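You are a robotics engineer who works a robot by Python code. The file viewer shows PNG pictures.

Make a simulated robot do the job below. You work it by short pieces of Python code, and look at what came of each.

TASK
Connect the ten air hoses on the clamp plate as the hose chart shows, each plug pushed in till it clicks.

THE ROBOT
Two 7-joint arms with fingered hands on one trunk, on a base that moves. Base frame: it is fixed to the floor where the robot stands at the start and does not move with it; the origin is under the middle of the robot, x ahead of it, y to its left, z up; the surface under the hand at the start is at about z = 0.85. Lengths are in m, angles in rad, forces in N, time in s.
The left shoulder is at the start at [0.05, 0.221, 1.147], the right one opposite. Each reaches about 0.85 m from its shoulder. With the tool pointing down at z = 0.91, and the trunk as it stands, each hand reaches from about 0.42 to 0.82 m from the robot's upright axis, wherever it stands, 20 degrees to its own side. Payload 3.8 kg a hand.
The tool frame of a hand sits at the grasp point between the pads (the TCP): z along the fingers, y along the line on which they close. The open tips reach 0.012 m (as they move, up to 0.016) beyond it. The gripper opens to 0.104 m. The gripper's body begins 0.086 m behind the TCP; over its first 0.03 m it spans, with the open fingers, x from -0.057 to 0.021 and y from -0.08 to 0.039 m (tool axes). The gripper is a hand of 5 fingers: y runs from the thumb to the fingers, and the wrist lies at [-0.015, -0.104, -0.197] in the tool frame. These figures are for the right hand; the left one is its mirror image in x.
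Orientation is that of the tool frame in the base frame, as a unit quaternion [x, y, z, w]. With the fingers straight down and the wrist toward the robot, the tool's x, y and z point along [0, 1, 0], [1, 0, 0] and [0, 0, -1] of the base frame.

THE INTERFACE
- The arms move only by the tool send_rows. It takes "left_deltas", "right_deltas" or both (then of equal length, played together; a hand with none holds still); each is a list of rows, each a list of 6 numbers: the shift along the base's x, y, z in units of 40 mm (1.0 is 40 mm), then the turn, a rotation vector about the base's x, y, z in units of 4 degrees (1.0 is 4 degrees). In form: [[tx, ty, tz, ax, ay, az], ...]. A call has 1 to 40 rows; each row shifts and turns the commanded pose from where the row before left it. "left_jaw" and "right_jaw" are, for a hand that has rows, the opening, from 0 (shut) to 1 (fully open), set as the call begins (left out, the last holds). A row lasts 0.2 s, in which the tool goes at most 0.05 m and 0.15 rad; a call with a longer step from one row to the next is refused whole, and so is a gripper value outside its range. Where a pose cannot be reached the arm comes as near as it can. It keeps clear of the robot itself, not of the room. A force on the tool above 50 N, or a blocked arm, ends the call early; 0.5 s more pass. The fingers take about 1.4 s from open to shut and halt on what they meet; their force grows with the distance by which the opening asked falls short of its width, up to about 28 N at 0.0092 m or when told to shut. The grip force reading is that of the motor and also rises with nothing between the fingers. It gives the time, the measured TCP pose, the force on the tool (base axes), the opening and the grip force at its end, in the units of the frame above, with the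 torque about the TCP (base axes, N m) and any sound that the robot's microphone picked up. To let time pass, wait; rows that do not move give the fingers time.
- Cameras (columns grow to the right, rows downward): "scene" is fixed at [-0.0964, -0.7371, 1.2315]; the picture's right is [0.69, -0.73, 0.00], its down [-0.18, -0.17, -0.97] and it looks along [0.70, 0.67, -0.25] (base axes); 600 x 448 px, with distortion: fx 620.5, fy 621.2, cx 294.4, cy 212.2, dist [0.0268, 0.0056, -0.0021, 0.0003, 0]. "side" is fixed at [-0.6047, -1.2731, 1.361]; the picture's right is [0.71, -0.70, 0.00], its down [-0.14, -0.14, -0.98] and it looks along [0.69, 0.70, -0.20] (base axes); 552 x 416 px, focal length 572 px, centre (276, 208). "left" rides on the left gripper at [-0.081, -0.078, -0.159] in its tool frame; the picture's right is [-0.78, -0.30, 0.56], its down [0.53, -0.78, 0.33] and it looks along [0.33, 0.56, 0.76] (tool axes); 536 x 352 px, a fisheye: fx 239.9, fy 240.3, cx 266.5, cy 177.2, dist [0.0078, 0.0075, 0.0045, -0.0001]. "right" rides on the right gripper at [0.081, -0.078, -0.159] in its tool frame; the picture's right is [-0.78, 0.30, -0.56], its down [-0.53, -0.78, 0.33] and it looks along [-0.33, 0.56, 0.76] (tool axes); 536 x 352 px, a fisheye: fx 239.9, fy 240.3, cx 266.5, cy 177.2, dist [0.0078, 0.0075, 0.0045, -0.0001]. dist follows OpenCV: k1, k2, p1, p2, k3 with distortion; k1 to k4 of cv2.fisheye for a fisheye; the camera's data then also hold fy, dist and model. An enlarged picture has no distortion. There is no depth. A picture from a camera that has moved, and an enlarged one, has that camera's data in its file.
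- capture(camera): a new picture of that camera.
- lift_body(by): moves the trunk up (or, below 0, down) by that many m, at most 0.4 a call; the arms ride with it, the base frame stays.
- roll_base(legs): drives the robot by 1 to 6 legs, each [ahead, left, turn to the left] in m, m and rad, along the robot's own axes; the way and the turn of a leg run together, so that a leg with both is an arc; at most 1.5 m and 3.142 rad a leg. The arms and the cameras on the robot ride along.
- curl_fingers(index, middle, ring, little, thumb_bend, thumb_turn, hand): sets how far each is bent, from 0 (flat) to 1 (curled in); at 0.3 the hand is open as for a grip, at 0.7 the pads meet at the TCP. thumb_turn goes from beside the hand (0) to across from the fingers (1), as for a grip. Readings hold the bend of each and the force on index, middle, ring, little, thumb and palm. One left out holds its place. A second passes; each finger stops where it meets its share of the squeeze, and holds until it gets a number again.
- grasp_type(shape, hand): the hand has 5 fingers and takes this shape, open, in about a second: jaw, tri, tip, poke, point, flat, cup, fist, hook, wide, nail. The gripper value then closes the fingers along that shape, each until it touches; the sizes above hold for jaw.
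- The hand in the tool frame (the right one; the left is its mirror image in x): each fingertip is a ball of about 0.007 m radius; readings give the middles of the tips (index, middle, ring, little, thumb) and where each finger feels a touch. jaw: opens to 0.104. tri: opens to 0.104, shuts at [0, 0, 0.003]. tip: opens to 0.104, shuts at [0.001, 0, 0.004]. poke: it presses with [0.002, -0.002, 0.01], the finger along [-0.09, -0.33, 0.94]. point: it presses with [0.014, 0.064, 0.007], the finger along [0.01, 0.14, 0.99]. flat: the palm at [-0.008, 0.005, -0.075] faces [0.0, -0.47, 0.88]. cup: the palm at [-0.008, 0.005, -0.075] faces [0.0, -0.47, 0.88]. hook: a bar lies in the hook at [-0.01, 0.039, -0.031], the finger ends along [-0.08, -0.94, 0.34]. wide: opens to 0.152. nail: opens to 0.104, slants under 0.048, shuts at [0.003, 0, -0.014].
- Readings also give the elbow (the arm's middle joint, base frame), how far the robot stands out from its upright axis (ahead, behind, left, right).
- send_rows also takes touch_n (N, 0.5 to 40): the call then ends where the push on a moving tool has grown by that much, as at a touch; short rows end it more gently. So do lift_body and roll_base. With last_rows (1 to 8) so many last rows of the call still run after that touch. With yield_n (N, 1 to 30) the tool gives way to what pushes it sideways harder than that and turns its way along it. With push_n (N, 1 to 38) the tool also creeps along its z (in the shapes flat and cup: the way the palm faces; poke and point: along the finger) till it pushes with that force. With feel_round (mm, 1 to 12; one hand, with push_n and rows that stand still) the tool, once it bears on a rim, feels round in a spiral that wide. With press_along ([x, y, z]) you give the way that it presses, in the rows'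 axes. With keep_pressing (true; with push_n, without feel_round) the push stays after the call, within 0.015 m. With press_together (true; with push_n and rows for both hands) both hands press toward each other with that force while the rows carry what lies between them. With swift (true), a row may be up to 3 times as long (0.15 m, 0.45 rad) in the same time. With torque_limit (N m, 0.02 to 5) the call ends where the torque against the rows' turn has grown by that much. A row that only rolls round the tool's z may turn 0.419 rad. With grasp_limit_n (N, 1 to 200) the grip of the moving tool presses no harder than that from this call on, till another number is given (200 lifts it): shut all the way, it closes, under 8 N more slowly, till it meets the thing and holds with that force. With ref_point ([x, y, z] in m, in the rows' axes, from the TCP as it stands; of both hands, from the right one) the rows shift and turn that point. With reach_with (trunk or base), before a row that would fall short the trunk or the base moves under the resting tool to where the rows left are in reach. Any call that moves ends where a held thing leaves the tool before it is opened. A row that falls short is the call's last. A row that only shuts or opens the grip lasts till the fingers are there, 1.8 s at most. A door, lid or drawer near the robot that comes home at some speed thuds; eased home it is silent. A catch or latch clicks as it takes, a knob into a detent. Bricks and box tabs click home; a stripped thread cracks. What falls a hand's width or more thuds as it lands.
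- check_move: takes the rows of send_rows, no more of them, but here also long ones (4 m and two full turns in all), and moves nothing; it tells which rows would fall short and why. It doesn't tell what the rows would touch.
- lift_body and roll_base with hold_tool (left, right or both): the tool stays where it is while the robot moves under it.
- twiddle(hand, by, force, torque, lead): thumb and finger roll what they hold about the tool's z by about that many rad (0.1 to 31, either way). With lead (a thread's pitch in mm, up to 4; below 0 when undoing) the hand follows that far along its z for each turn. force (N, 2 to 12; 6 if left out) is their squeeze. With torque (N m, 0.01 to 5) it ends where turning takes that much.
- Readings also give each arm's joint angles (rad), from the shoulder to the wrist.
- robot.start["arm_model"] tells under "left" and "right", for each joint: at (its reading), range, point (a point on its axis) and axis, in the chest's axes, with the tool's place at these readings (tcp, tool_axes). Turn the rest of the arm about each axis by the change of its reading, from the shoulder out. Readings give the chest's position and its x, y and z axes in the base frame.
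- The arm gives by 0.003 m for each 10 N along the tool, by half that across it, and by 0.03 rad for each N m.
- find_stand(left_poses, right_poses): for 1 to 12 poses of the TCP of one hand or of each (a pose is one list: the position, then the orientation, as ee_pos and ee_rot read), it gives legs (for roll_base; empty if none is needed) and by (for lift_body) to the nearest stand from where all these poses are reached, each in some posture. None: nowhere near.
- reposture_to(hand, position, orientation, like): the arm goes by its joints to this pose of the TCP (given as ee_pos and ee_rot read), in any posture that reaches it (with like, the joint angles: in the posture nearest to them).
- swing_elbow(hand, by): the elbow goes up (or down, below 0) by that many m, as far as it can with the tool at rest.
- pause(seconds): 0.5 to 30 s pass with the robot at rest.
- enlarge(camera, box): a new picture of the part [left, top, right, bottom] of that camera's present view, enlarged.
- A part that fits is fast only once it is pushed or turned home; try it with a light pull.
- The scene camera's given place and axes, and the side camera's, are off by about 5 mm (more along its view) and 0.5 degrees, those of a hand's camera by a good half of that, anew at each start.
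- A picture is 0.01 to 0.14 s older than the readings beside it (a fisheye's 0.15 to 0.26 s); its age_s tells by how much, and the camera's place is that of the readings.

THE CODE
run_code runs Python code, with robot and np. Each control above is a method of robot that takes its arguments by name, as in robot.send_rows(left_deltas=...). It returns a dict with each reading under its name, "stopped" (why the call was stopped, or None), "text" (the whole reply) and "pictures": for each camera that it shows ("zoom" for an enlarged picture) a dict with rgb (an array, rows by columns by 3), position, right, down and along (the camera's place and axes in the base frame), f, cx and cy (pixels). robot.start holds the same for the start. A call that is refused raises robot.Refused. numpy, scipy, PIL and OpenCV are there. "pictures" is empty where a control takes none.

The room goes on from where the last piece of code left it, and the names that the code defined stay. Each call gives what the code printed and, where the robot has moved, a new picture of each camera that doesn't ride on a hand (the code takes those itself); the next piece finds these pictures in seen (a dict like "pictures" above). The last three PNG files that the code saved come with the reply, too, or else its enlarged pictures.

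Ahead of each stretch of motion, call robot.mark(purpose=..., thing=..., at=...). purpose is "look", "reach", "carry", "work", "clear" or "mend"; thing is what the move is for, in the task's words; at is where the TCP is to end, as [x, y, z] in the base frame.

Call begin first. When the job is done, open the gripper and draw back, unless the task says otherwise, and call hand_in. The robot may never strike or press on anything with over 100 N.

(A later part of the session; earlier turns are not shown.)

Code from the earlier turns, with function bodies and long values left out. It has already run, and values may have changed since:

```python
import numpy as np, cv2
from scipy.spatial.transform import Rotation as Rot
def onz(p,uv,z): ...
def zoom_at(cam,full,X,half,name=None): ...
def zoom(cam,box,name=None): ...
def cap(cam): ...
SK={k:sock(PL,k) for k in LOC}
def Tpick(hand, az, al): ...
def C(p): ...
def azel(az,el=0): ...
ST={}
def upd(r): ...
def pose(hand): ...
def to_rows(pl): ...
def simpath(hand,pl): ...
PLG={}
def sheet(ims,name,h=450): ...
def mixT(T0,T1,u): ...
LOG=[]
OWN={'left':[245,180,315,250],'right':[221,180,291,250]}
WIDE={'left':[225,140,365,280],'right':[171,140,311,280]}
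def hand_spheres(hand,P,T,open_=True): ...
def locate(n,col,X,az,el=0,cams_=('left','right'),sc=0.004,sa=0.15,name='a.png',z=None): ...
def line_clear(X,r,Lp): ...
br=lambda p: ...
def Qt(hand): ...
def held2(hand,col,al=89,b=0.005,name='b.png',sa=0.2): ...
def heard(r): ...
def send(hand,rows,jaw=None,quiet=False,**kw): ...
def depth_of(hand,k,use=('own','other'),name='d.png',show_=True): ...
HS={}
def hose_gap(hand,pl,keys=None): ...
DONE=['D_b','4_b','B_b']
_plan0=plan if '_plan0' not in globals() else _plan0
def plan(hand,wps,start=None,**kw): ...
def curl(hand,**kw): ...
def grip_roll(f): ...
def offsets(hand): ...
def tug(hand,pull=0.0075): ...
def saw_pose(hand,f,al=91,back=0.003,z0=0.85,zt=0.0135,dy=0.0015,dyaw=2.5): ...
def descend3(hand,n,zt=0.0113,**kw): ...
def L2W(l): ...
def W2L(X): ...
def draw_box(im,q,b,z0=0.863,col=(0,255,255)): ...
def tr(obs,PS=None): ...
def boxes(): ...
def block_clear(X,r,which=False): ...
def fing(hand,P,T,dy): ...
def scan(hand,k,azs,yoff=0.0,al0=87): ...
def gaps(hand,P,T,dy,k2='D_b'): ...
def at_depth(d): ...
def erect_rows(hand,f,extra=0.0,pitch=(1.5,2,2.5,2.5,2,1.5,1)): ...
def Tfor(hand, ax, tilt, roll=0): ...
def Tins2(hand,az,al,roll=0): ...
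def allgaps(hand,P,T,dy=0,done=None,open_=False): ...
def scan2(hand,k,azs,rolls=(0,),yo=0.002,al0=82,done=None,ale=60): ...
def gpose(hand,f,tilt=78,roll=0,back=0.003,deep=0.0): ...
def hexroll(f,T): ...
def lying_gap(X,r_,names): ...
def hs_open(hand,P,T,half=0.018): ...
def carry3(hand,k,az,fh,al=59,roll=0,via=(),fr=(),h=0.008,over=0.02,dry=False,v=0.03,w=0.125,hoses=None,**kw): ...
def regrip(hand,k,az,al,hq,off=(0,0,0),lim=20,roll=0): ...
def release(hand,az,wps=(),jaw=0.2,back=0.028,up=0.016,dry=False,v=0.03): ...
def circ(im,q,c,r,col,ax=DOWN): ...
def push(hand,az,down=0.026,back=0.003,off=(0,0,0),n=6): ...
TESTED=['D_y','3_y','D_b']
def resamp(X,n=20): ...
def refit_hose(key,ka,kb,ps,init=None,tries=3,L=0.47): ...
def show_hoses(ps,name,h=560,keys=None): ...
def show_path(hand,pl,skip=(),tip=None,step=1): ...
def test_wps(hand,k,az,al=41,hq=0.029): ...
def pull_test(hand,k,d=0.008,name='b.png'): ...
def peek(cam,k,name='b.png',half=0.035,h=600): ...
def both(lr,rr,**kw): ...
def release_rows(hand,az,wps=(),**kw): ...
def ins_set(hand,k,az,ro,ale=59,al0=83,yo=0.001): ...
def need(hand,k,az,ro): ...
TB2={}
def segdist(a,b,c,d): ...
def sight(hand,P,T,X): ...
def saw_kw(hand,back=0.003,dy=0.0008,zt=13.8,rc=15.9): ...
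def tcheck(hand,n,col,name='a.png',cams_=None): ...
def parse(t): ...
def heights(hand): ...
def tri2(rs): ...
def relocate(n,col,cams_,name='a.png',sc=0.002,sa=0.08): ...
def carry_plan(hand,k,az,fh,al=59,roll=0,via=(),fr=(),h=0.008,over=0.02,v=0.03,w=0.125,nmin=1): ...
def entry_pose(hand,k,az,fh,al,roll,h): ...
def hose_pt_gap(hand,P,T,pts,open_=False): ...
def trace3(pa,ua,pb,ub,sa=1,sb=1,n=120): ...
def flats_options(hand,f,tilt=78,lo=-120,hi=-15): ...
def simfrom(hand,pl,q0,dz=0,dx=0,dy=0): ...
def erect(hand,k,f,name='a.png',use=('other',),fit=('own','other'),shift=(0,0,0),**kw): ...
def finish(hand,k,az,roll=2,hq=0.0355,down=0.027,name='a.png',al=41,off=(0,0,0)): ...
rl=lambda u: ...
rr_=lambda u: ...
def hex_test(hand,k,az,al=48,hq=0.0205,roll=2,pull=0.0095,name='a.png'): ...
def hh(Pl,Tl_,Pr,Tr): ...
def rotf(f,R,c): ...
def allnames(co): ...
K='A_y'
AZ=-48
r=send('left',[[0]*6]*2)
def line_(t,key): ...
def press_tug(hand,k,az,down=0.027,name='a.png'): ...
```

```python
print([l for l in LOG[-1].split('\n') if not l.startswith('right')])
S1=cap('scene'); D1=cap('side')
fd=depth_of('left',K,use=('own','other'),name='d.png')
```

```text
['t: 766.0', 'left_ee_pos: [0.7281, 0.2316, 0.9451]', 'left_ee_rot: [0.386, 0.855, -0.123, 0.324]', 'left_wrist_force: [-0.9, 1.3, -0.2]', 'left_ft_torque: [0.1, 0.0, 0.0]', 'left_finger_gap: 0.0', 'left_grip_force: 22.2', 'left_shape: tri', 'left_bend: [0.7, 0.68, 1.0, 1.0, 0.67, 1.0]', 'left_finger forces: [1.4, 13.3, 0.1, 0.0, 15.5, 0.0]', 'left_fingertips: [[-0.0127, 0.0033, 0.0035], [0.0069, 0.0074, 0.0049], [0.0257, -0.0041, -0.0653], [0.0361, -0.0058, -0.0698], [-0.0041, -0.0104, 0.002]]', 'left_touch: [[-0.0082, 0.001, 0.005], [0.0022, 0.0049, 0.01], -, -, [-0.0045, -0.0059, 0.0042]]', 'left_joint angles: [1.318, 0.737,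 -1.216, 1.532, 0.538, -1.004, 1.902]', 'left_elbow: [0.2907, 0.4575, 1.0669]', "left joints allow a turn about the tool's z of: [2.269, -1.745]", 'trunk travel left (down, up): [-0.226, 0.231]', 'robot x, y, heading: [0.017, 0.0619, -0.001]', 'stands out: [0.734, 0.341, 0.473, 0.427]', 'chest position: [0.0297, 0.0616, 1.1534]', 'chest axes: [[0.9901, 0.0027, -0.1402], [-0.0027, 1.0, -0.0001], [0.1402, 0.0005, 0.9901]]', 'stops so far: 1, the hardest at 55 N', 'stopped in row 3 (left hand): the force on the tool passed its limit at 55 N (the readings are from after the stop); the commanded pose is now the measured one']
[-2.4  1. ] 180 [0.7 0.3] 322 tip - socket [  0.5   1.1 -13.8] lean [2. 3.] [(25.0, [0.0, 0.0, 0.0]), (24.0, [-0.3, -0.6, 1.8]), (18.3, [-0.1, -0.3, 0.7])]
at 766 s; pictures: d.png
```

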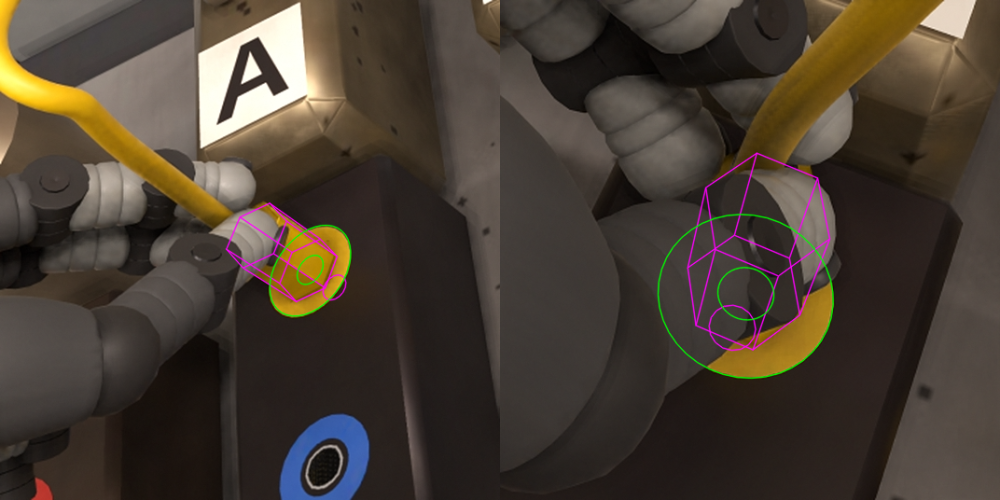

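```python
T2=Tins2('left',AZ,48,4); print(allgaps('left',SK[K]+[0,0,0.0205]-T2@Qt('left'),T2,0.002))
r=hex_test('left',K,AZ,roll=4)
```

```text
[ 6 11 67 73]
t=768.2 ee_pos=[0.7283, 0.2284, 0.9337] wrist_force=[0.7, 0.5, 0.4] finger forces=[0.1, 0.0, 0.0, 0.0, 0.0, 0.1] tips [[-9.7, 18.5, 3.3], [8.7, 17.0, 4.1], [0.4, -18.0, 3.1]] ['stops so far: 1, the hardest at 55 N']
t=769.7 ee_pos=[0.7284, 0.2284, 0.9337] wrist_force=[-0.6, -0.9, -1.0] finger forces=[8.7, 12.4, 0.0, 0.0, 21.5, 0.0] tips [[-9.3, 9.4, 3.2], [7.3, 10.6, 2.7], [-1.0, -12.2, 1.6]] ['stops so far: 1, the hardest at 55 N']
[-1.9, 2.0, -0.6]
t=771.3 ee_pos=[0.7294, 0.2284, 0.9389] wrist_force=[-1.2, -2.7, -9.8] finger forces=[8.0, 14.0, 0.0, 0.0, 22.4, 0.0] tips [[-10.7, 5.5, 1.9], [7.2, 11.1, 4.5], [2.0, -11.7, 1.9]] ['stops so far: 1, the hardest at 55 N']
rise 5.2 [] [-0.01 -0.63  0.01] [0.69, -3.27, -9.32]
at 771 s; pictures: scene, side, a.png
```

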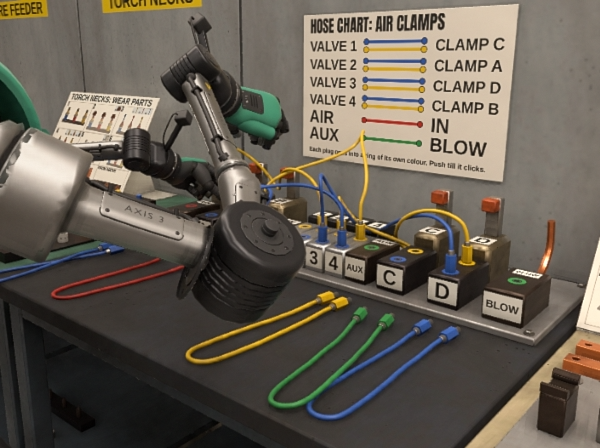

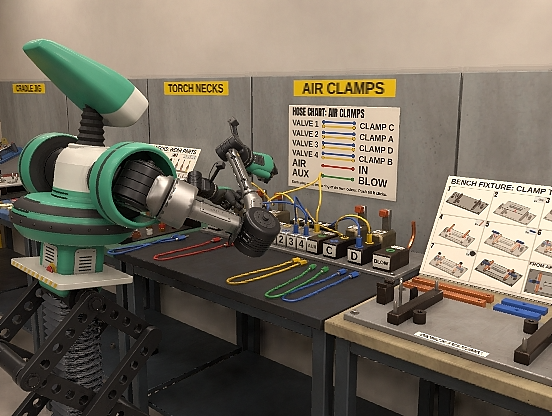

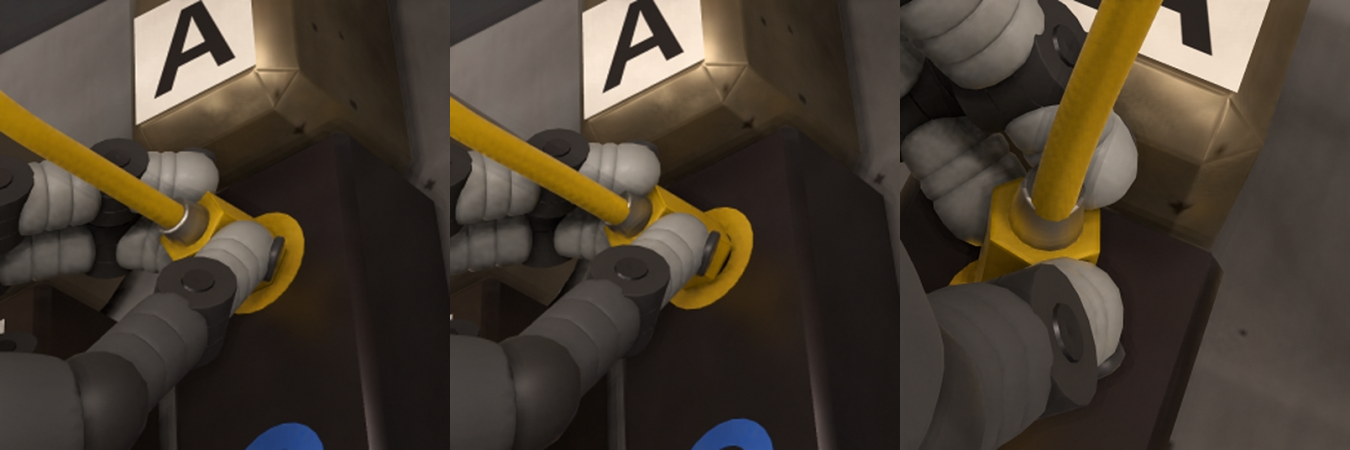

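```python
DONE.append('A_y'); TESTED.append('A_y')
S1=cap('scene'); D1=cap('side')
sheet([zoom('scene',[0,200,200,320]),zoom('side',[100,205,230,275])],'a.png',430)
sheet([cap('left'),cap('right')],'b.png',460)
print({k:(np.round(v['c'],3).tolist(),round(float(np.degrees(np.arctan2(v['ax'][1],v['ax'][0]))))) for k,v in PLG.items()})
```

```text
{'b4L': ([0.608, -0.314, 0.857], 2), 'b4R': ([0.612, -0.35, 0.857], 2), 'y4L': ([0.658, -0.35, 0.867], -94), 'y4R': ([0.633, -0.421, 0.857], 5), 'b1L': ([0.555, 0.339, 0.857], 21), 'b1R': ([0.371, 0.306, 0.904], 70), 'y2a': ([0.631, 0.165, 1.063], -136), 'y2b': ([0.564, 0.174, 0.987], -13), 'rL': ([0.566, 0.177, 0.857], -1), 'rR': ([0.57, 0.136, 0.857], 5), 'y1a': ([0.562, -0.069, 0.863], -111), 'y1b': ([0.552, 0.178, 0.975], -148), 'b2L': ([0.57, 0.033, 0.857], 24), 'b3L': ([0.58, -0.006, 0.857], 25), 'b2R': ([0.595, -0.053, 0.857], 10), 'b3R': ([0.602, -0.09, 0.857], 11), 'y3L': ([0.599, -0.145, 0.857], -5), 'y3R': ([0.594, -0.175, 0.857], -1), 'gL': ([0.582, -0.228, 0.857], 16), 'gR': ([0.588, -0.265, 0.857], 15), 'P2': ([0.598, -0.006, 0.857], 103), 'P1': ([0.571, 0.007, 0.857], 96), 'P3': ([0.568, -0.092, 0.859], 91), 'P1b': ([0.557, 0.0, 0.857], 100), 'tmp': ([0.735, -0.013, 0.943], 31), 'chk': ([0.633, -0.421, 0.857], 6)}
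at 771 s; pictures: a.png, b.png
```

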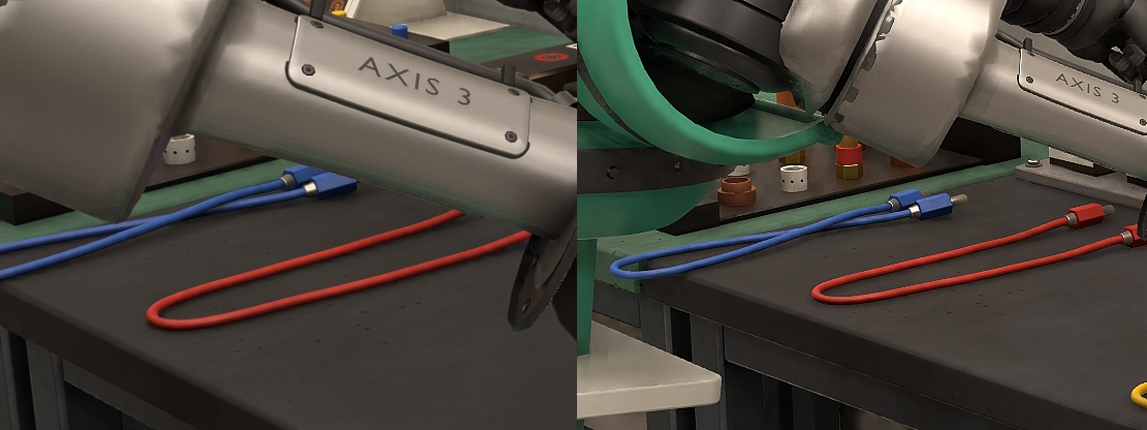

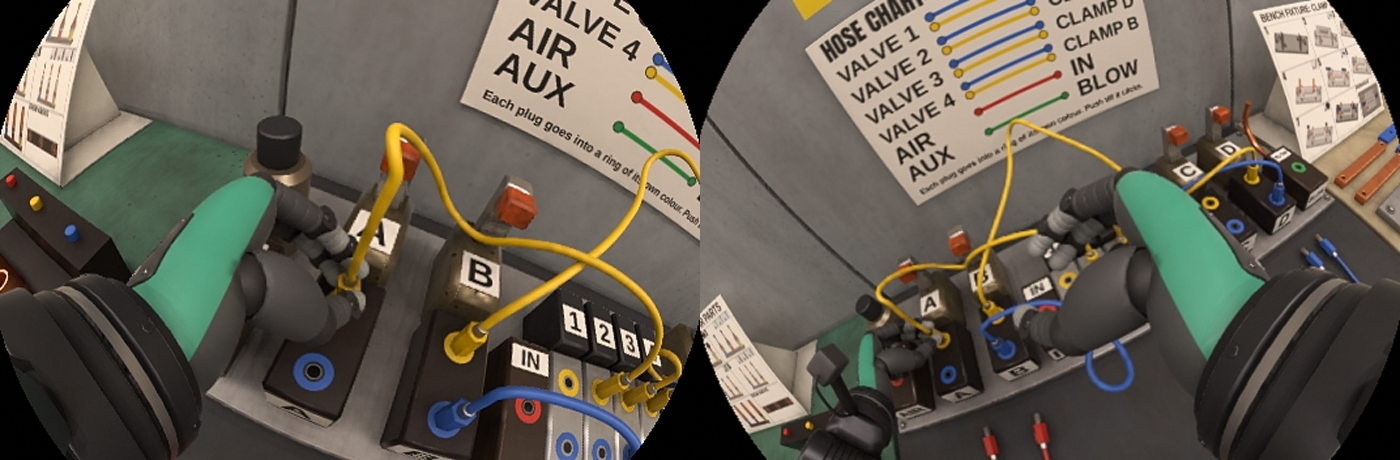

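```python
for j in (21,59,114,249,288):
    q_=eval(line_(LOG[j],'right_ee_rot')); Tq=Rot.from_quat(q_).as_matrix(); Pq=np.array(eval(line_(LOG[j],'right_ee_pos'))); zq=Tq[:,2]
    ql_=Rot.from_quat(eval(line_(LOG[j],'left_ee_rot'))).as_matrix()[:,2]
    print(j,Pq,'az',round(np.degrees(np.arctan2(zq[1],zq[0]))),'al',round(np.degrees(np.arccos(-zq[2]))),'cam',np.round(Pq+Tq@[0.081,-0.078,-0.159],3),line_(LOG[j],'robot x'),'L',line_(LOG[j],'left_ee_pos'),round(np.degrees(np.arctan2(ql_[1],ql_[0]))))
zs=zoom('side',[100,205,230,275]); print(zs['rgb'].shape)
zz=zoom_at('side',C(D1),np.array([0.53,0.33,0.857]),20); sheet([zz],'b.png',500)
fa=locate('b1a','b',[0.515,0.35,0.8572],25,cams_=('side',),sc=0.012,sa=0.2,z=0.0005,name='a.png')
```

```text
21 [ 0.6499 -0.4704  1.0407] az 75 al 45 cam [ 0.561 -0.503  1.211] [0.0204, -0.1781, -0.002] L [0.691, -0.0914, 0.9371] -78
59 [ 0.6512 -0.4712  1.0414] az 75 al 45 cam [ 0.562 -0.504  1.211] [0.0204, -0.1781, -0.002] L [0.6776, 0.1331, 0.9436] -38
114 [ 0.6503 -0.4703  1.0409] az 75 al 45 cam [ 0.561 -0.503  1.211] [0.0204, -0.1781, -0.002] L [0.6892, -0.0568, 0.9468] -70
249 [ 0.551  -0.0845  1.0598] az 52 al 42 cam [ 0.461 -0.074  1.232] [0.017, 0.0619, -0.001] L [0.7331, 0.1381, 0.9485] -59
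288 [ 0.5845 -0.1174  1.1699] az 48 al 58 cam [ 0.464 -0.134  1.322] [0.017, 0.0619, -0.001] L [0.7432, -0.0133, 0.9501] -70
(416, 552, 3)
b1a [0.5226 0.3311 0.8571] az 28.9 el -8.6 roll 42 cost -14.2 
[(14.2, [0.0, 0.0, 0.0]), (13.2, [0.4, 1.2, -0.5]), (12.1, [-14.6, 7.1, 4.4]), (9.7, [-17.6, -2.9, 5.7])]
at 771 s; pictures: b.png, a.png
```

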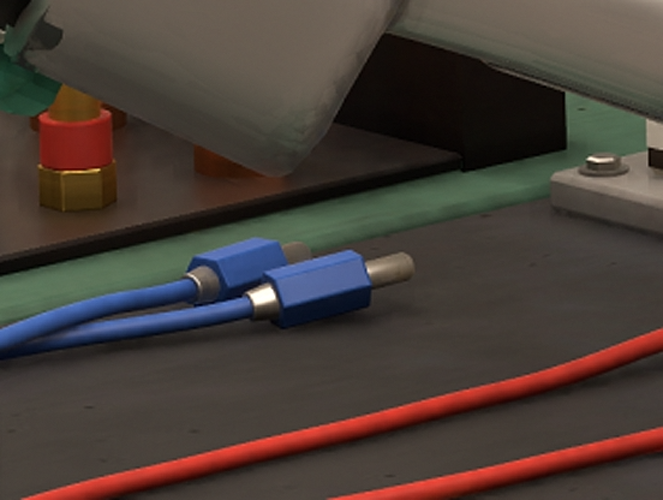

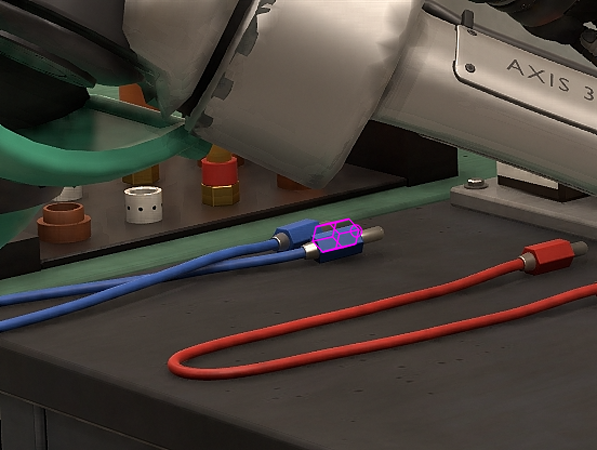

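```python
for u in [(240,266),(318,288),(410,265),(198,287),(305,252),(255,305)]: print(u,np.round(onz(C(zz),np.array(u)*552/663,0.8572),3))
print([ (line_(t,'t:'),line_(t,'left_bend')) for t in LOG[-60:] if 0.70<eval(line_(t,'left_bend'))[2]<0.8][:6])
```

```text
(240, 266) [0.511 0.35  0.857]
(318, 288) [0.512 0.314 0.857]
(410, 265) [0.545 0.317 0.857]
(198, 287) [0.489 0.339 0.857]
(305, 252) [0.533 0.35  0.857]
(255, 305) [0.489 0.312 0.857]
[]
at 771 s; pictures: none, as the robot has not moved
```

```python
PLG['b1a']=dict(c=np.array([0.511,0.350,0.8572]),az=22.0,ax=azel(22),roll=0.0)
Pg,Tg=saw_pose('left',PLG['b1a']); P,T=pose('left')
wl=[(np.array([0.665,0.275,0.995]),mixT(T,Tg,0.25)),(np.array([0.57,0.325,0.975]),mixT(T,Tg,0.7)),(Pg+[0,0,0.05],Tg),(Pg+[0,0,0.03],Tg,0.016)]
pl=release('left',AZ,wl,dry=True); o=simpath('left',pl); print(len(pl[0]),'err',max(x[1] for x in o),np.round(np.degrees(Rot.from_matrix(Tg@T.T).as_rotvec())))
for (p_,t_),x in zip(pl[0],o):
    X_,r_2=hand_spheres('left',p_,t_,open_=False); print(np.round(p_,3),allgaps('left',p_,t_,0.01),int(1000*line_clear(X_,r_2,HS['nozzle'])),np.round(x[0],2),np.round(x[-1][3],2))
```

```text
21 err 0.00012325280990150482 [ 53.  -7. -99.]
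[0.725 0.234 0.941] [ 8 15  0  3] 143 [ 1.23  0.79 -1.18  1.59  0.41 -0.88  2.03] [0.27 0.47 1.05]
[0.714 0.244 0.95 ] [22 25 11  9] 133 [ 1.23  0.85 -1.18  1.65  0.45 -0.87  2.  ] [0.26 0.49 1.06]
[0.701 0.254 0.962] [29 38 28 22] 124 [ 1.25  0.92 -1.18  1.7   0.53 -0.83  1.9 ] [0.25 0.5  1.07]
[0.69  0.261 0.972] [39 49 42 34] 121 [ 1.29  0.99 -1.2   1.73  0.64 -0.76  1.74] [0.24 0.51 1.08]
[0.679 0.267 0.982] [49 60 57 47] 121 [ 1.33  1.05 -1.23  1.75  0.78 -0.7   1.55] [0.23 0.52 1.09]
[0.668 0.273 0.99 ] [60 69 71 61] 123 [ 1.38  1.1  -1.25  1.76  0.94 -0.65  1.34] [0.22 0.53 1.1 ]
[0.656 0.28  0.993] [70 70 82 74] 122 [ 1.41  1.14 -1.28  1.76  1.1  -0.62  1.11] [0.21 0.54 1.11]
[0.643 0.287 0.99 ] [69 69 93 86] 119 [ 1.43  1.18 -1.3   1.76  1.28 -0.59  0.86] [0.2  0.54 1.12]
[0.63  0.293 0.988] [ 67  71 104  96] 112 [ 1.43  1.21 -1.3   1.75  1.45 -0.6   0.61] [0.2  0.55 1.12]
[0.617 0.3   0.985] [ 65  75 114 107] 105 [ 1.43  1.23 -1.29  1.75  1.6  -0.63  0.37] [0.19 0.55 1.12]
[0.605 0.307 0.982] [ 66  81 125 119] 99 [ 1.42  1.25 -1.28  1.74  1.72 -0.68  0.16] [0.19 0.55 1.12]
[0.592 0.313 0.98 ] [ 68  87 137 132] 94 [ 1.42  1.26 -1.26  1.72  1.81 -0.74 -0.02] [0.18 0.55 1.12]
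[0.579 0.32  0.977] [ 73  90 148 145] 90 [ 1.41  1.27 -1.24  1.72  1.88 -0.81 -0.18] [0.18 0.55 1.12]
[0.567 0.326 0.97 ] [ 76  91 158 153] 85 [ 1.41  1.28 -1.24  1.71  1.93 -0.87 -0.32] [0.18 0.56 1.12]
[0.554 0.331 0.959] [ 80  90 165 162] 78 [ 1.39  1.29 -1.24  1.71  1.96 -0.93 -0.45] [0.17 0.56 1.12]
[0.541 0.336 0.947] [ 85  85 173 172] 73 [ 1.38  1.29 -1.24  1.71  1.97 -0.98 -0.57] [0.17 0.56 1.12]
[0.529 0.341 0.934] [ 74  73 183 185] 71 [ 1.37  1.29 -1.25  1.71  1.97 -1.03 -0.68] [0.17 0.56 1.12]
[0.517 0.346 0.922] [ 61  61 194 192] 70 [ 1.36  1.3  -1.25  1.72  1.96 -1.07 -0.78] [0.17 0.56 1.12]
[0.51  0.349 0.908] [ 47  48 195 195] 71 [ 1.35  1.3  -1.27  1.73  1.95 -1.08 -0.84] [0.17 0.56 1.12]
[0.508 0.35  0.898] [ 37  38 194 196] 71 [ 1.33  1.3  -1.28  1.73  1.95 -1.07 -0.86] [0.17 0.56 1.12]
[0.508 0.35  0.894] [ 32  34 193 195] 71 [ 1.32  1.3  -1.28  1.73  1.95 -1.06 -0.87] [0.17 0.56 1.12]
at 771 s; pictures: none, as the robot has not moved
```

```python
THING='blue hose for valve 2 and clamp A'
Tv=Tins2('right',78,64,0); Pv=np.array([0.68,-0.28,1.09])
plr=_plan0('right',[(np.array([0.62,-0.12,1.11]),mixT(pose('right')[1],Tv,0.5)),(Pv,Tv)],v=0.03,w=0.11,nmin=20)
o=simpath('right',plr); print(hose_gap('right',plr),max(x[1] for x in o),np.round(o[-1][0],2),np.round(o[-1][-1][3],2),np.round(Pv+Tv@[0.081,-0.078,-0.159],3))
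assert min(hose_gap('right',plr))>20
lr=release_rows('left',AZ,wl)
robot.mark(purpose='reach',thing=THING,at=list(map(float,Pg)))
r=both(lr,to_rows(plr),left_jaw=0.2,grasp_limit_n=200); print(r['stopped'],heard(r))
r=curl('left',index=0.61,middle=0.61,ring=0.73,thumb_bend=0.62,thumb_turn=1)
S1=cap('scene'); D1=cap('side')
f=locate('b1a','b',PLG['b1a']['c'],22,cams_=('left','right'),sc=0.006,sa=0.15,z=0.0008)
sheet([cap('left'),cap('right')],'b.png',460)
```

```text
[51, 54, 59, 65, 73, 81, 89, 97, 106, 114, 121, 128, 137, 128, 120, 114, 111, 106, 103, 103] 0.00010223374013000433 [ 1.03  0.9  -0.33  1.2   1.74 -1.07  0.47] [ 0.24 -0.38  1.05] [ 0.581 -0.369  1.233]
t=776.3 ee_pos=[0.508, 0.3509, 0.8943] wrist_force=[0.3, -0.7, -0.7] finger forces=[0.0, 0.0, 0.1, 0.0, 0.0, 0.1] tips [[-9.0, 17.0, 4.5], [8.2, 16.5, 4.7], [0.3, -18.1, 2.5]] ['stops so far: 1, the hardest at 55 N']
t=776.3 ee_pos=[0.6809, -0.2781, 1.0908] wrist_force=[0.7, 0.6, 0.2] finger forces=[0.1, 0.1, 0.0, 0.0, 0.1, 0.0] tips [[8.9, 23.7, 3.3], [-9.4, 23.3, 3.8], [0.8, -24.8, 2.6]] ['stops so far: 1, the hardest at 55 N']
None []
t=777.6 [0.61, 0.61, 0.85, 0.96, 0.62, 1.0] [[-5.9, 18.0, 4.2], [10.6, 18.7, 4.3], [24.9, -8.3, -34.4], [0.3, -18.1, 2.5]] [0.1, 0.0, 0.1, 0.0, 0.0, 0.1]
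b1a [0.5057 0.3431 0.8564] az 14.2 el -0.1 roll 0 cost -44.1 
[(44.1, [0.0, 0.0, 0.0]), (43.3, [0.0, -0.0, -0.1]), (42.6, [0.0, -0.0, -0.1]), (-4.3, [0.0, -0.2, -0.3])]
at 778 s; pictures: scene, side, a.png, b.png
```

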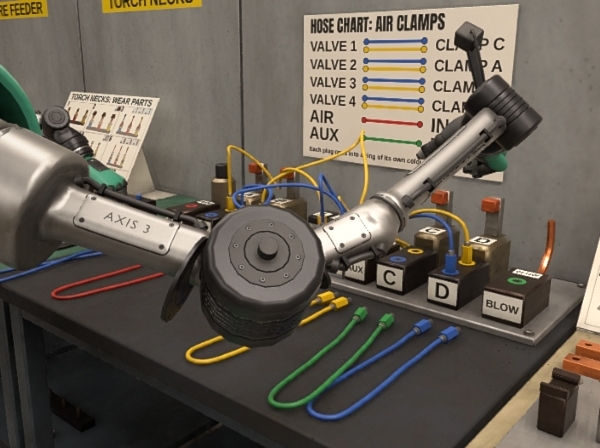

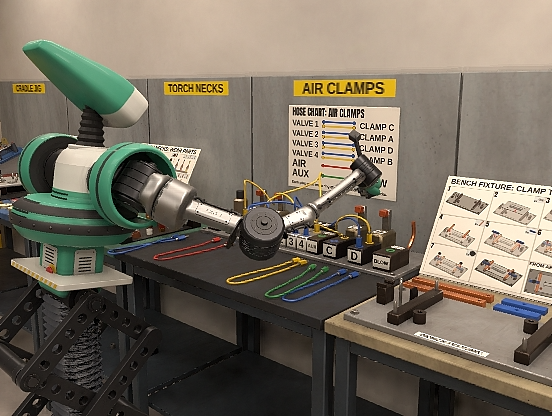

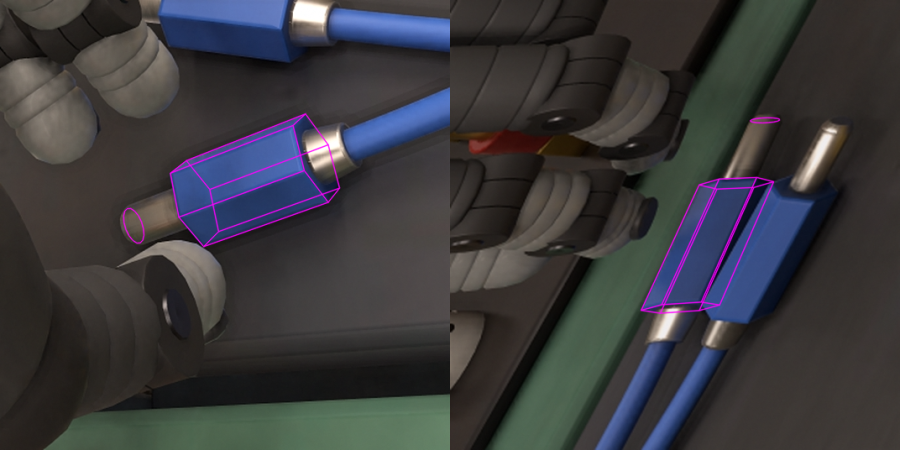

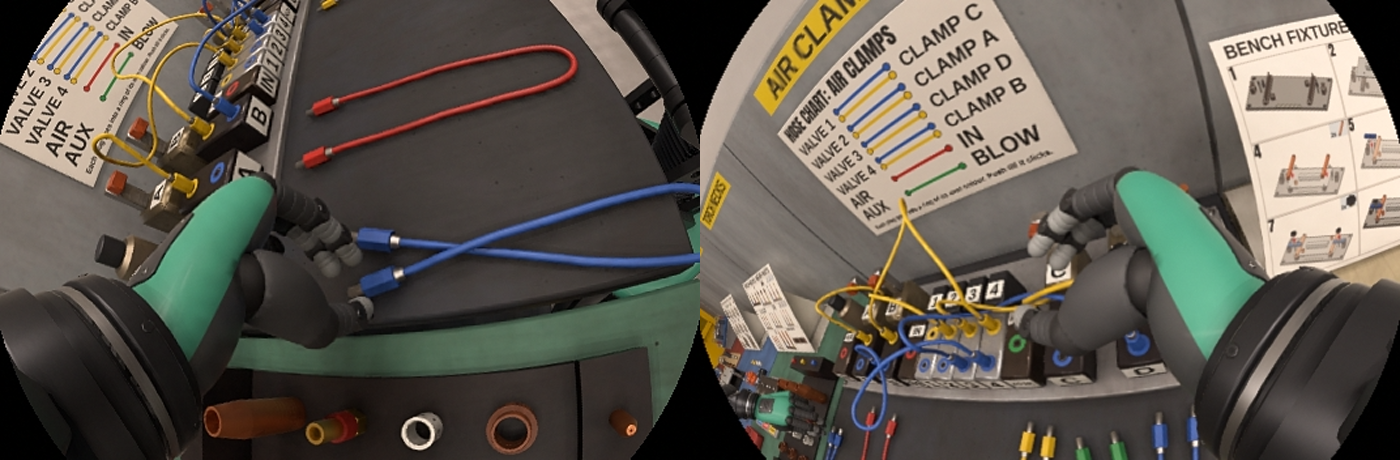

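```python
Pg,Tg=saw_pose('left',PLG['b1a'],al=92,zt=0.0133,dy=0.0006,dyaw=0)
r=send('left',to_rows(plan('left',[(Pg+[0,0,0.022],Tg)],v=0.006,w=0.04)),grasp_limit_n=200)
print(ST['left_bend'],np.round(np.array(ST['left_fingertips'])*1000,1).tolist())
_=cap('side'); f=locate('b1a','b',PLG['b1a']['c'],15,cams_=('left',),sc=0.002,sa=0.08,z=0.0004)
print(saw_kw('left',back=.003,dy=.0006,zt=13.3,rc=15.0))
```

```text
t=779.5 ee_pos=[0.5033, 0.3408, 0.8863] wrist_force=[0.2, -0.4, -0.3] finger forces=[0.1, 0.0, 0.0, 0.1, 0.0, 0.0] tips [[-5.9, 18.0, 4.2], [10.6, 18.7, 4.3], [0.3, -18.1, 2.5]] ['stops so far: 1, the hardest at 55 N']
[0.61, 0.61, 0.73, 0.96, 0.62, 1.0] [[-5.9, 18.0, 4.2], [10.6, 18.7, 4.3], [26.6, 0.3, -4.7], [35.6, -9.0, -62.5], [0.3, -18.1, 2.5]]
b1a [0.5048 0.3418 0.8565] az 13.8 el -0.1 roll 0 cost -39.9 
[(39.9, [0.0, 0.0, 0.0]), (39.7, [0.0, -0.0, -0.0]), (39.7, [0.0, -0.0, -0.0]), (4.7, [-0.0, 0.2, 0.3])]
{'al': 96.47570807427486, 'zt': 0.013300000000000001, 'back': 0.003, 'dy': 0.0006, 'dyaw': 0.43079533468482956}
at 780 s; pictures: scene, side, a.png
```

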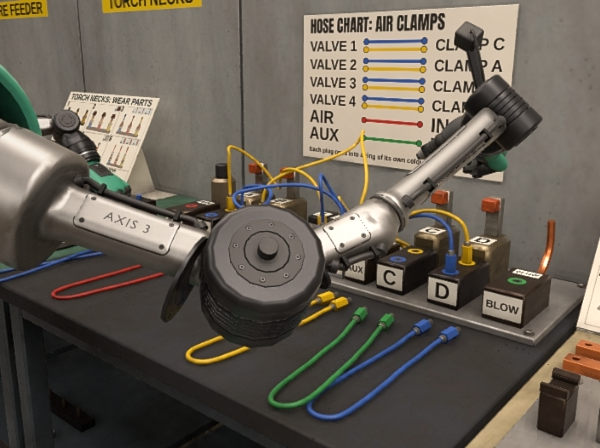

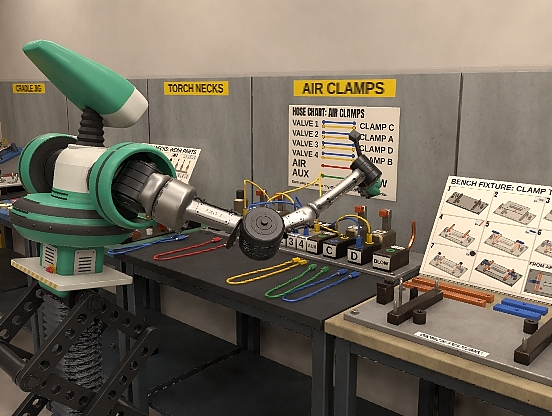

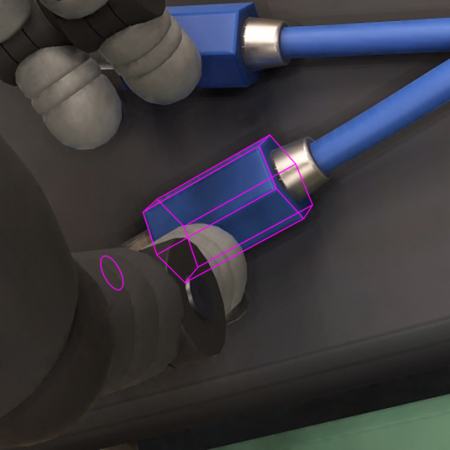

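```python
PLG['b1a']['c'][:2]=[0.5052,0.3424]
kw=saw_kw('left',back=.003,dy=.0006,zt=13.3,rc=15.0)
r=descend3('left','b1a',**kw); heights('left'); print(round(1000*(pose('left')[0][2]-0.85),1))
g=tcheck('left','b1a','b')
```

```text
t=781.0 ee_pos=[0.5028, 0.3431, 0.8631] wrist_force=[1.0, 1.6, 3.8] finger forces=[0.1, 0.2, 3.2, 0.0, 0.0, 0.1] tips [[-5.5, 19.2, 4.2], [10.6, 18.7, 4.3], [0.3, -18.1, 2.5]] ['stops so far: 1, the hardest at 55 N']
[None, None, [0.0234, 0.0003, 0.0016], None, None]
heights [ 9.6  7.6 14.7 10.6] touch [None, None, 8.8, None, None] ring [0.0234, 0.0003, 0.0016] [0.1, 0.2, 3.2, 0.0, 0.0, 0.1]
13.1
tmp [0.5053 0.3436 0.8584] az 13.4 el -11.6 roll -1 cost -50.2 
[(50.2, [0.0, 0.0, 0.0]), (50.1, [-0.0, 0.0, 0.0]), (49.4, [-0.1, 0.0, 0.1]), (2.5, [0.0, -0.3, -0.4])]
in tool [3.1 0.1 4.3] tilt 85.1
at 781 s; pictures: scene, side, a.png
```

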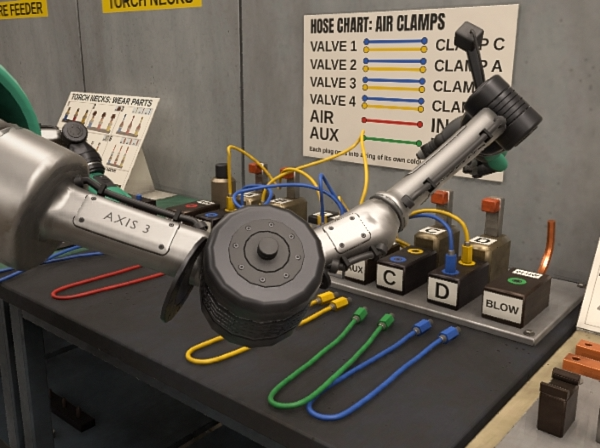

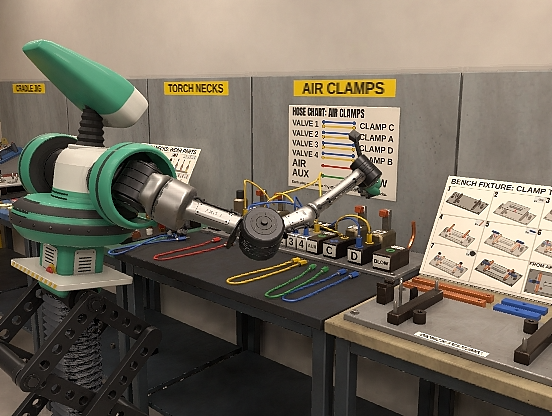

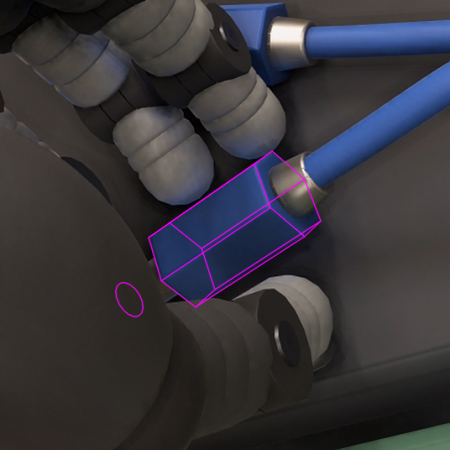

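```python
r=curl('left',index=0.72,middle=0.72,thumb_bend=0.72); print(r.get('left_touch'),offsets('left'),ST['left_wrist_force'])
_=cap('side'); fh=held2('left','b')
```

```text
t=782.6 [0.6, 0.62, 0.73, 0.96, 0.71, 1.0] [[-7.4, 16.2, 5.6], [12.0, 16.4, 4.8], [26.6, -1.0, -5.1], [1.7, -8.6, 2.6]] [3.6, 10.4, 0.2, 0.0, 9.2, 0.0]
[[-0.0067, 0.013, 0.0028], [0.0136, 0.0126, 0.0075], None, None, [0.0016, -0.0031, 0.0019]] [-2.8, 2.7, -0.7] [-1.7, 0.7, 4.3]
held: centre [3.9 3.8 3.8] tilt 83.9 side -2.6 alts [(27.0, [0.0, 0.0, 0.0]), (26.9, [0.0, -0.1, -0.0]), (26.7, [-0.0, -0.1, 0.0]), (26.5, [0.0, -0.1, 0.0])]
at 783 s; pictures: scene, side, b.png
```

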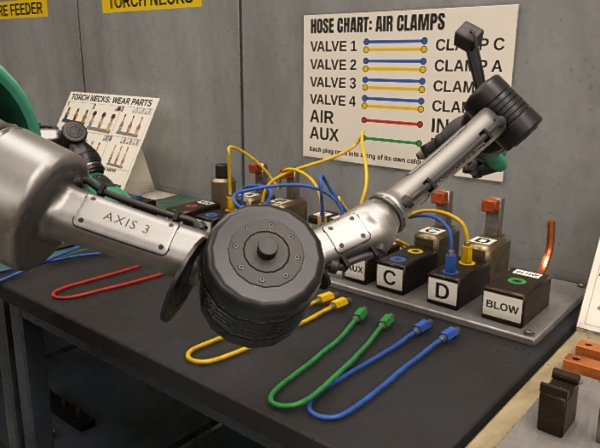

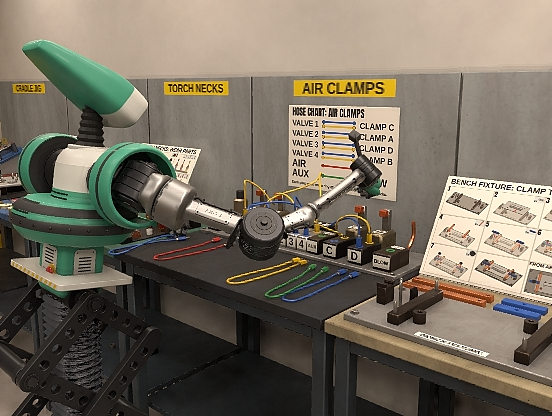

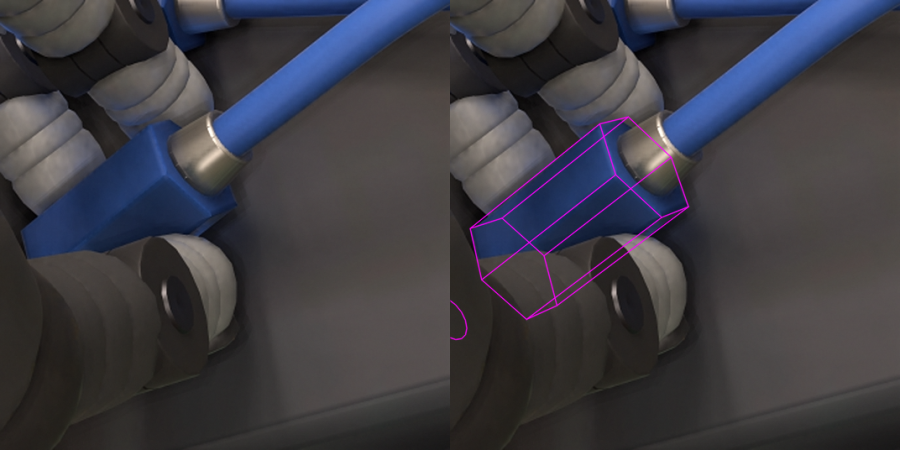

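```python
print(round(grip_roll(fh),1))
K='2_b'
robot.mark(purpose='carry',thing=THING,at=list(map(float,SK[K]+[0,0,0.035])))
r=send('left',[[0,0,0.05,0,0,0],[0,0,0.1,0,0,0],[0,0,0.2,0,0,0],[0,0,0.3,0,0,0],[0,0,0.3,0,0,0]],jaw=0,grasp_limit_n=20); print(r.get('left_touch'),offsets('left') if r.get('left_touch') else None)
_=cap('side'); fh=held2('left','b',al=85); print(round(grip_roll(fh),1))
```

```text
8.7
t=784.3 ee_pos=[0.5036, 0.3428, 0.9] wrist_force=[-0.5, 0.3, 0.2] finger forces=[6.6, 7.5, 0.0, 0.1, 14.5, 0.1] tips [[-8.7, 14.8, 3.9], [7.9, 17.1, 3.6], [-0.3, -7.5, 2.7]] ['stops so far: 1, the hardest at 55 N']
[[-0.0088, 0.011, -0.0001], [0.01, 0.0118, 0.0034], None, None, [0.0001, -0.0027, 0.0027]] [-4.0, -0.2, 0.0]
held: centre [2.7 4.8 2.6] tilt 78.8 side 3.7 alts [(29.5, [0.0, 0.0, 0.0]), (29.1, [0.1, -0.1, -0.2]), (28.9, [0.1, -0.1, -0.1]), (28.9, [0.2, -0.2, -0.4])]
15.5
at 784 s; pictures: scene, side, b.png
```

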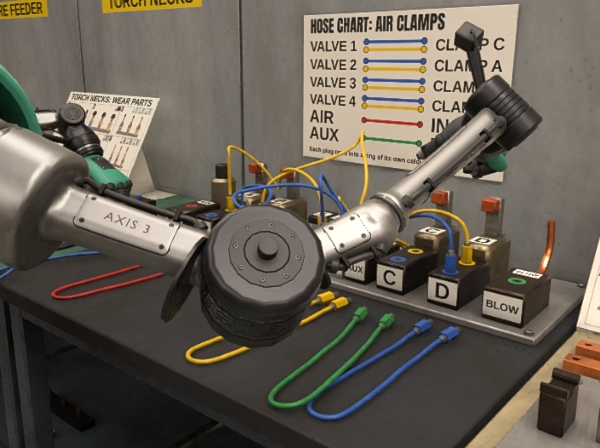

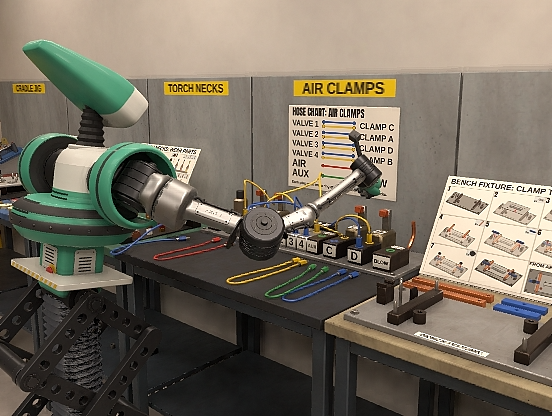

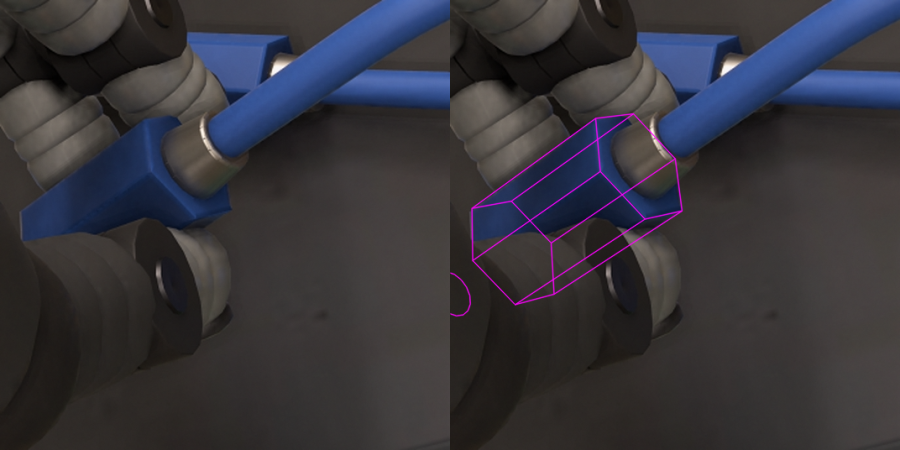

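```python
r=upd(robot.pause(seconds=1.0)); print(r['left_finger forces'],r.get('left_touch'),offsets('left'),np.round(np.array(r['left_fingertips'])[[0,1,4]]*1000,1).tolist())
_=cap('side'); fh=held2('left','b',al=79); print(round(grip_roll(fh),1))
for az in(0,-15,-30,-45,-60,-75): print(az,TB2.get((K,'left',az)))
```

```text
[1.0, 0.0, 0.0, 0.0, 1.0, 0.0] [[-0.0101, 0.0151, -0.0173], None, None, None, [-0.0026, -0.0006, -0.0195]] [-20.6, None, -20.0] [[-8.3, 10.2, 3.3], [9.0, 11.0, 1.8], [-0.6, 0.4, 0.5]]
held: centre [-1.4  7.1 -0.6] tilt 86.6 side 15.6 alts [(1.0, [0.0, 0.0, 0.0]), (0.8, [3.4, 0.7, 3.2]), (0.7, [0.4, -0.4, -0.8]), (-0.2, [0.9, 0.4, 0.9])]
5.0
0 (np.float64(0.006044044328159976), 0, {'IN_r': np.float64(0.04672681664246789), 'AUX_g': np.float64(0.09221666984676243), '1_b': np.float64(-0.0009401132418949071), '1_y': np.float64(0.033193926413516164), '2_y': np.float64(0.025320254467428235), '3_b': np.float64(0.006524796444280367), '3_y': np.float64(0.03599957389162766), '4_b': np.float64(0.04562902312451979), '4_y': np.float64(0.06620007816891788)})
-15 (np.float64(0.006044044328159976), 0, {'IN_r': np.float64(0.039895838585798434), 'AUX_g': np.float64(0.09531966656469976), '1_b': np.float64(-0.006298029833667492), '1_y': np.float64(0.03099676471337115), '2_y': np.float64(0.02157216358764724), '3_b': np.float64(0.00867992931276451), '3_y': np.float64(0.038555012263376674), '4_b': np.float64(0.048930302875560536), '4_y': np.float64(0.06660808199556865)})
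-30 (np.float64(0.005657242033621088), 0, {'IN_r': np.float64(0.03378540627912486), 'AUX_g': np.float64(0.09521410939373827), '1_b': np.float64(-0.010110885635401773), '1_y': np.float64(0.029260908094986778), '2_y': np.float64(0.019647856593243224), '3_b': np.float64(0.00831537708876), '3_y': np.float64(0.04080065529090972), '4_b': np.float64(0.0499552486032602), '4_y': np.float64(0.06853507438326407)})
-45 (np.float64(0.003694887512639725), 12, {'IN_r': np.float64(0.03167205006798129), 'AUX_g': np.float64(0.09379080241382522), '1_b': np.float64(-0.005464930255363021), '1_y': np.float64(0.030030981967802774), '2_y': np.float64(0.026064438772507033), '3_b': np.float64(0.005232291651438332), '3_y': np.float64(0.03752144591073146), '4_b': np.float64(0.046427095640170016), '4_y': np.float64(0.07035674228931312)})
-60 (np.float64(0.003331318091750588), 12, {'IN_r': np.float64(0.027441595813198695), 'AUX_g': np.float64(0.09794273760568467), '1_b': np.float64(-0.010138174307483417), '1_y': np.float64(0.024227512509754273), '2_y': np.float64(0.022343047256452975), '3_b': np.float64(0.009865223539390263), '3_y': np.float64(0.03740895840343962), '4_b': np.float64(0.04978474914245014), '4_y': np.float64(0.06840551610777626)})
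-75 (np.float64(0.003331318091750588), 12, {'IN_r': np.float64(0.008263974721948094), 'AUX_g': np.float64(0.09787773367913921), '1_b': np.float64(-0.014609719787574523), '1_y': np.float64(0.01638480826632307), '2_y': np.float64(0.01866953082895912), '3_b': np.float64(0.015501847608196362), '3_y': np.float64(0.0388767987114983), '4_b': np.float64(0.05462343755085646), '4_y': np.float64(0.06786620619191189)})
at 786 s; pictures: scene, side, b.png
```

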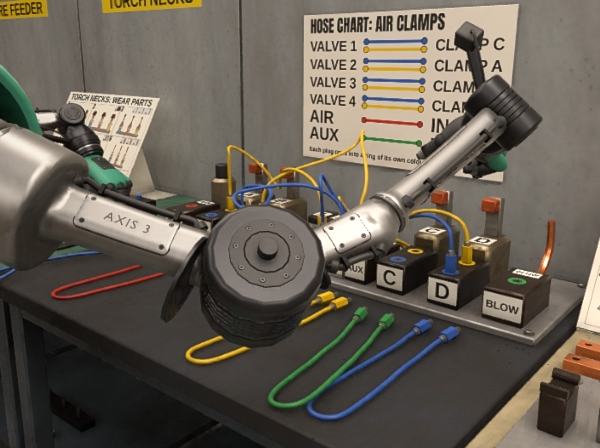

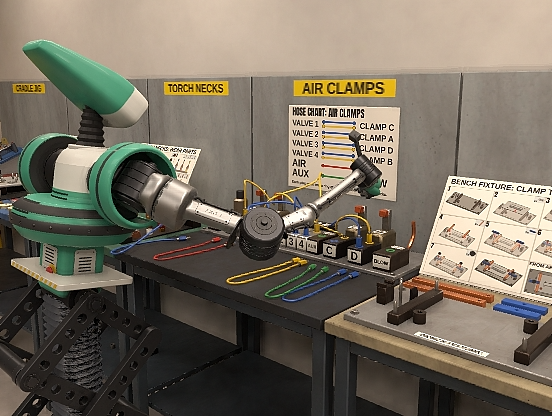

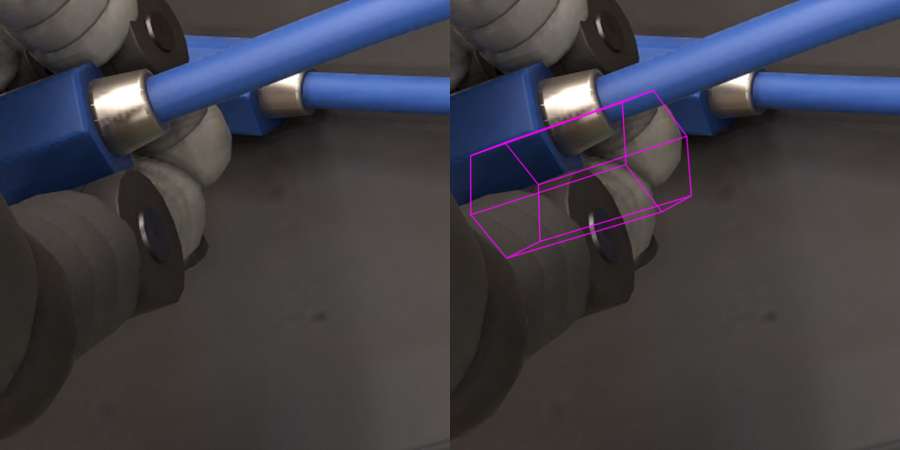

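```python
P,T=pose('left'); T2=Tpick('left',2,91); P2=np.array([0.52,0.252,0.8645])
robot.mark(purpose='mend',thing=THING,at=list(map(float,P2)))
r=send('left',to_rows(plan('left',[(np.array([0.515,0.28,0.897]),mixT(T,T2,0.7)),(P2+[0,0,0.012],T2),(P2,T2,0.008)],v=0.02,w=0.06))); print(r.get('left_touch'))
r=send('left',[[0]*6]*3+[[0,0,0.25,0,0,0]]*2,jaw=0.2,grasp_limit_n=200); print(heard(r),r.get('left_touch'))
r=curl('left',index=0.61,middle=0.61,ring=0.72,thumb_bend=0.62,thumb_turn=1)
_=cap('side'); sheet([cap('left'),zoom('left',WIDE['left'])],'b.png',500)
```

```text
t=787.8 ee_pos=[0.521, 0.2532, 0.8657] wrist_force=[0.2, 0.0, -0.5] finger forces=[1.2, 0.0, 0.1, 0.0, 1.2, 0.0] tips [[-7.9, 9.5, 4.4], [9.0, 11.0, 1.8], [-0.6, 0.4, 0.5]] ['stops so far: 1, the hardest at 55 N']
[[-0.0099, 0.0145, -0.0178], None, None, None, [-0.0032, -0.0013, -0.0186]]
t=790.2 ee_pos=[0.5193, 0.2532, 0.8852] wrist_force=[-0.5, 0.2, 0.2] finger forces=[0.0, 0.0, 0.0, 0.1, 0.0, 0.0] tips [[-8.7, 17.1, 4.3], [8.9, 17.7, 3.8], [-0.5, -18.3, 3.1]] ['stops so far: 1, the hardest at 55 N']
[] None
t=791.4 [0.61, 0.61, 0.84, 0.96, 0.62, 1.0] [[-5.9, 18.6, 3.8], [10.5, 19.3, 4.3], [24.4, -7.9, -34.4], [-0.5, -18.3, 3.1]] [0.0, 0.0, 0.0, 0.0, 0.0, 0.1]
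at 791 s; pictures: scene, side, b.png
```

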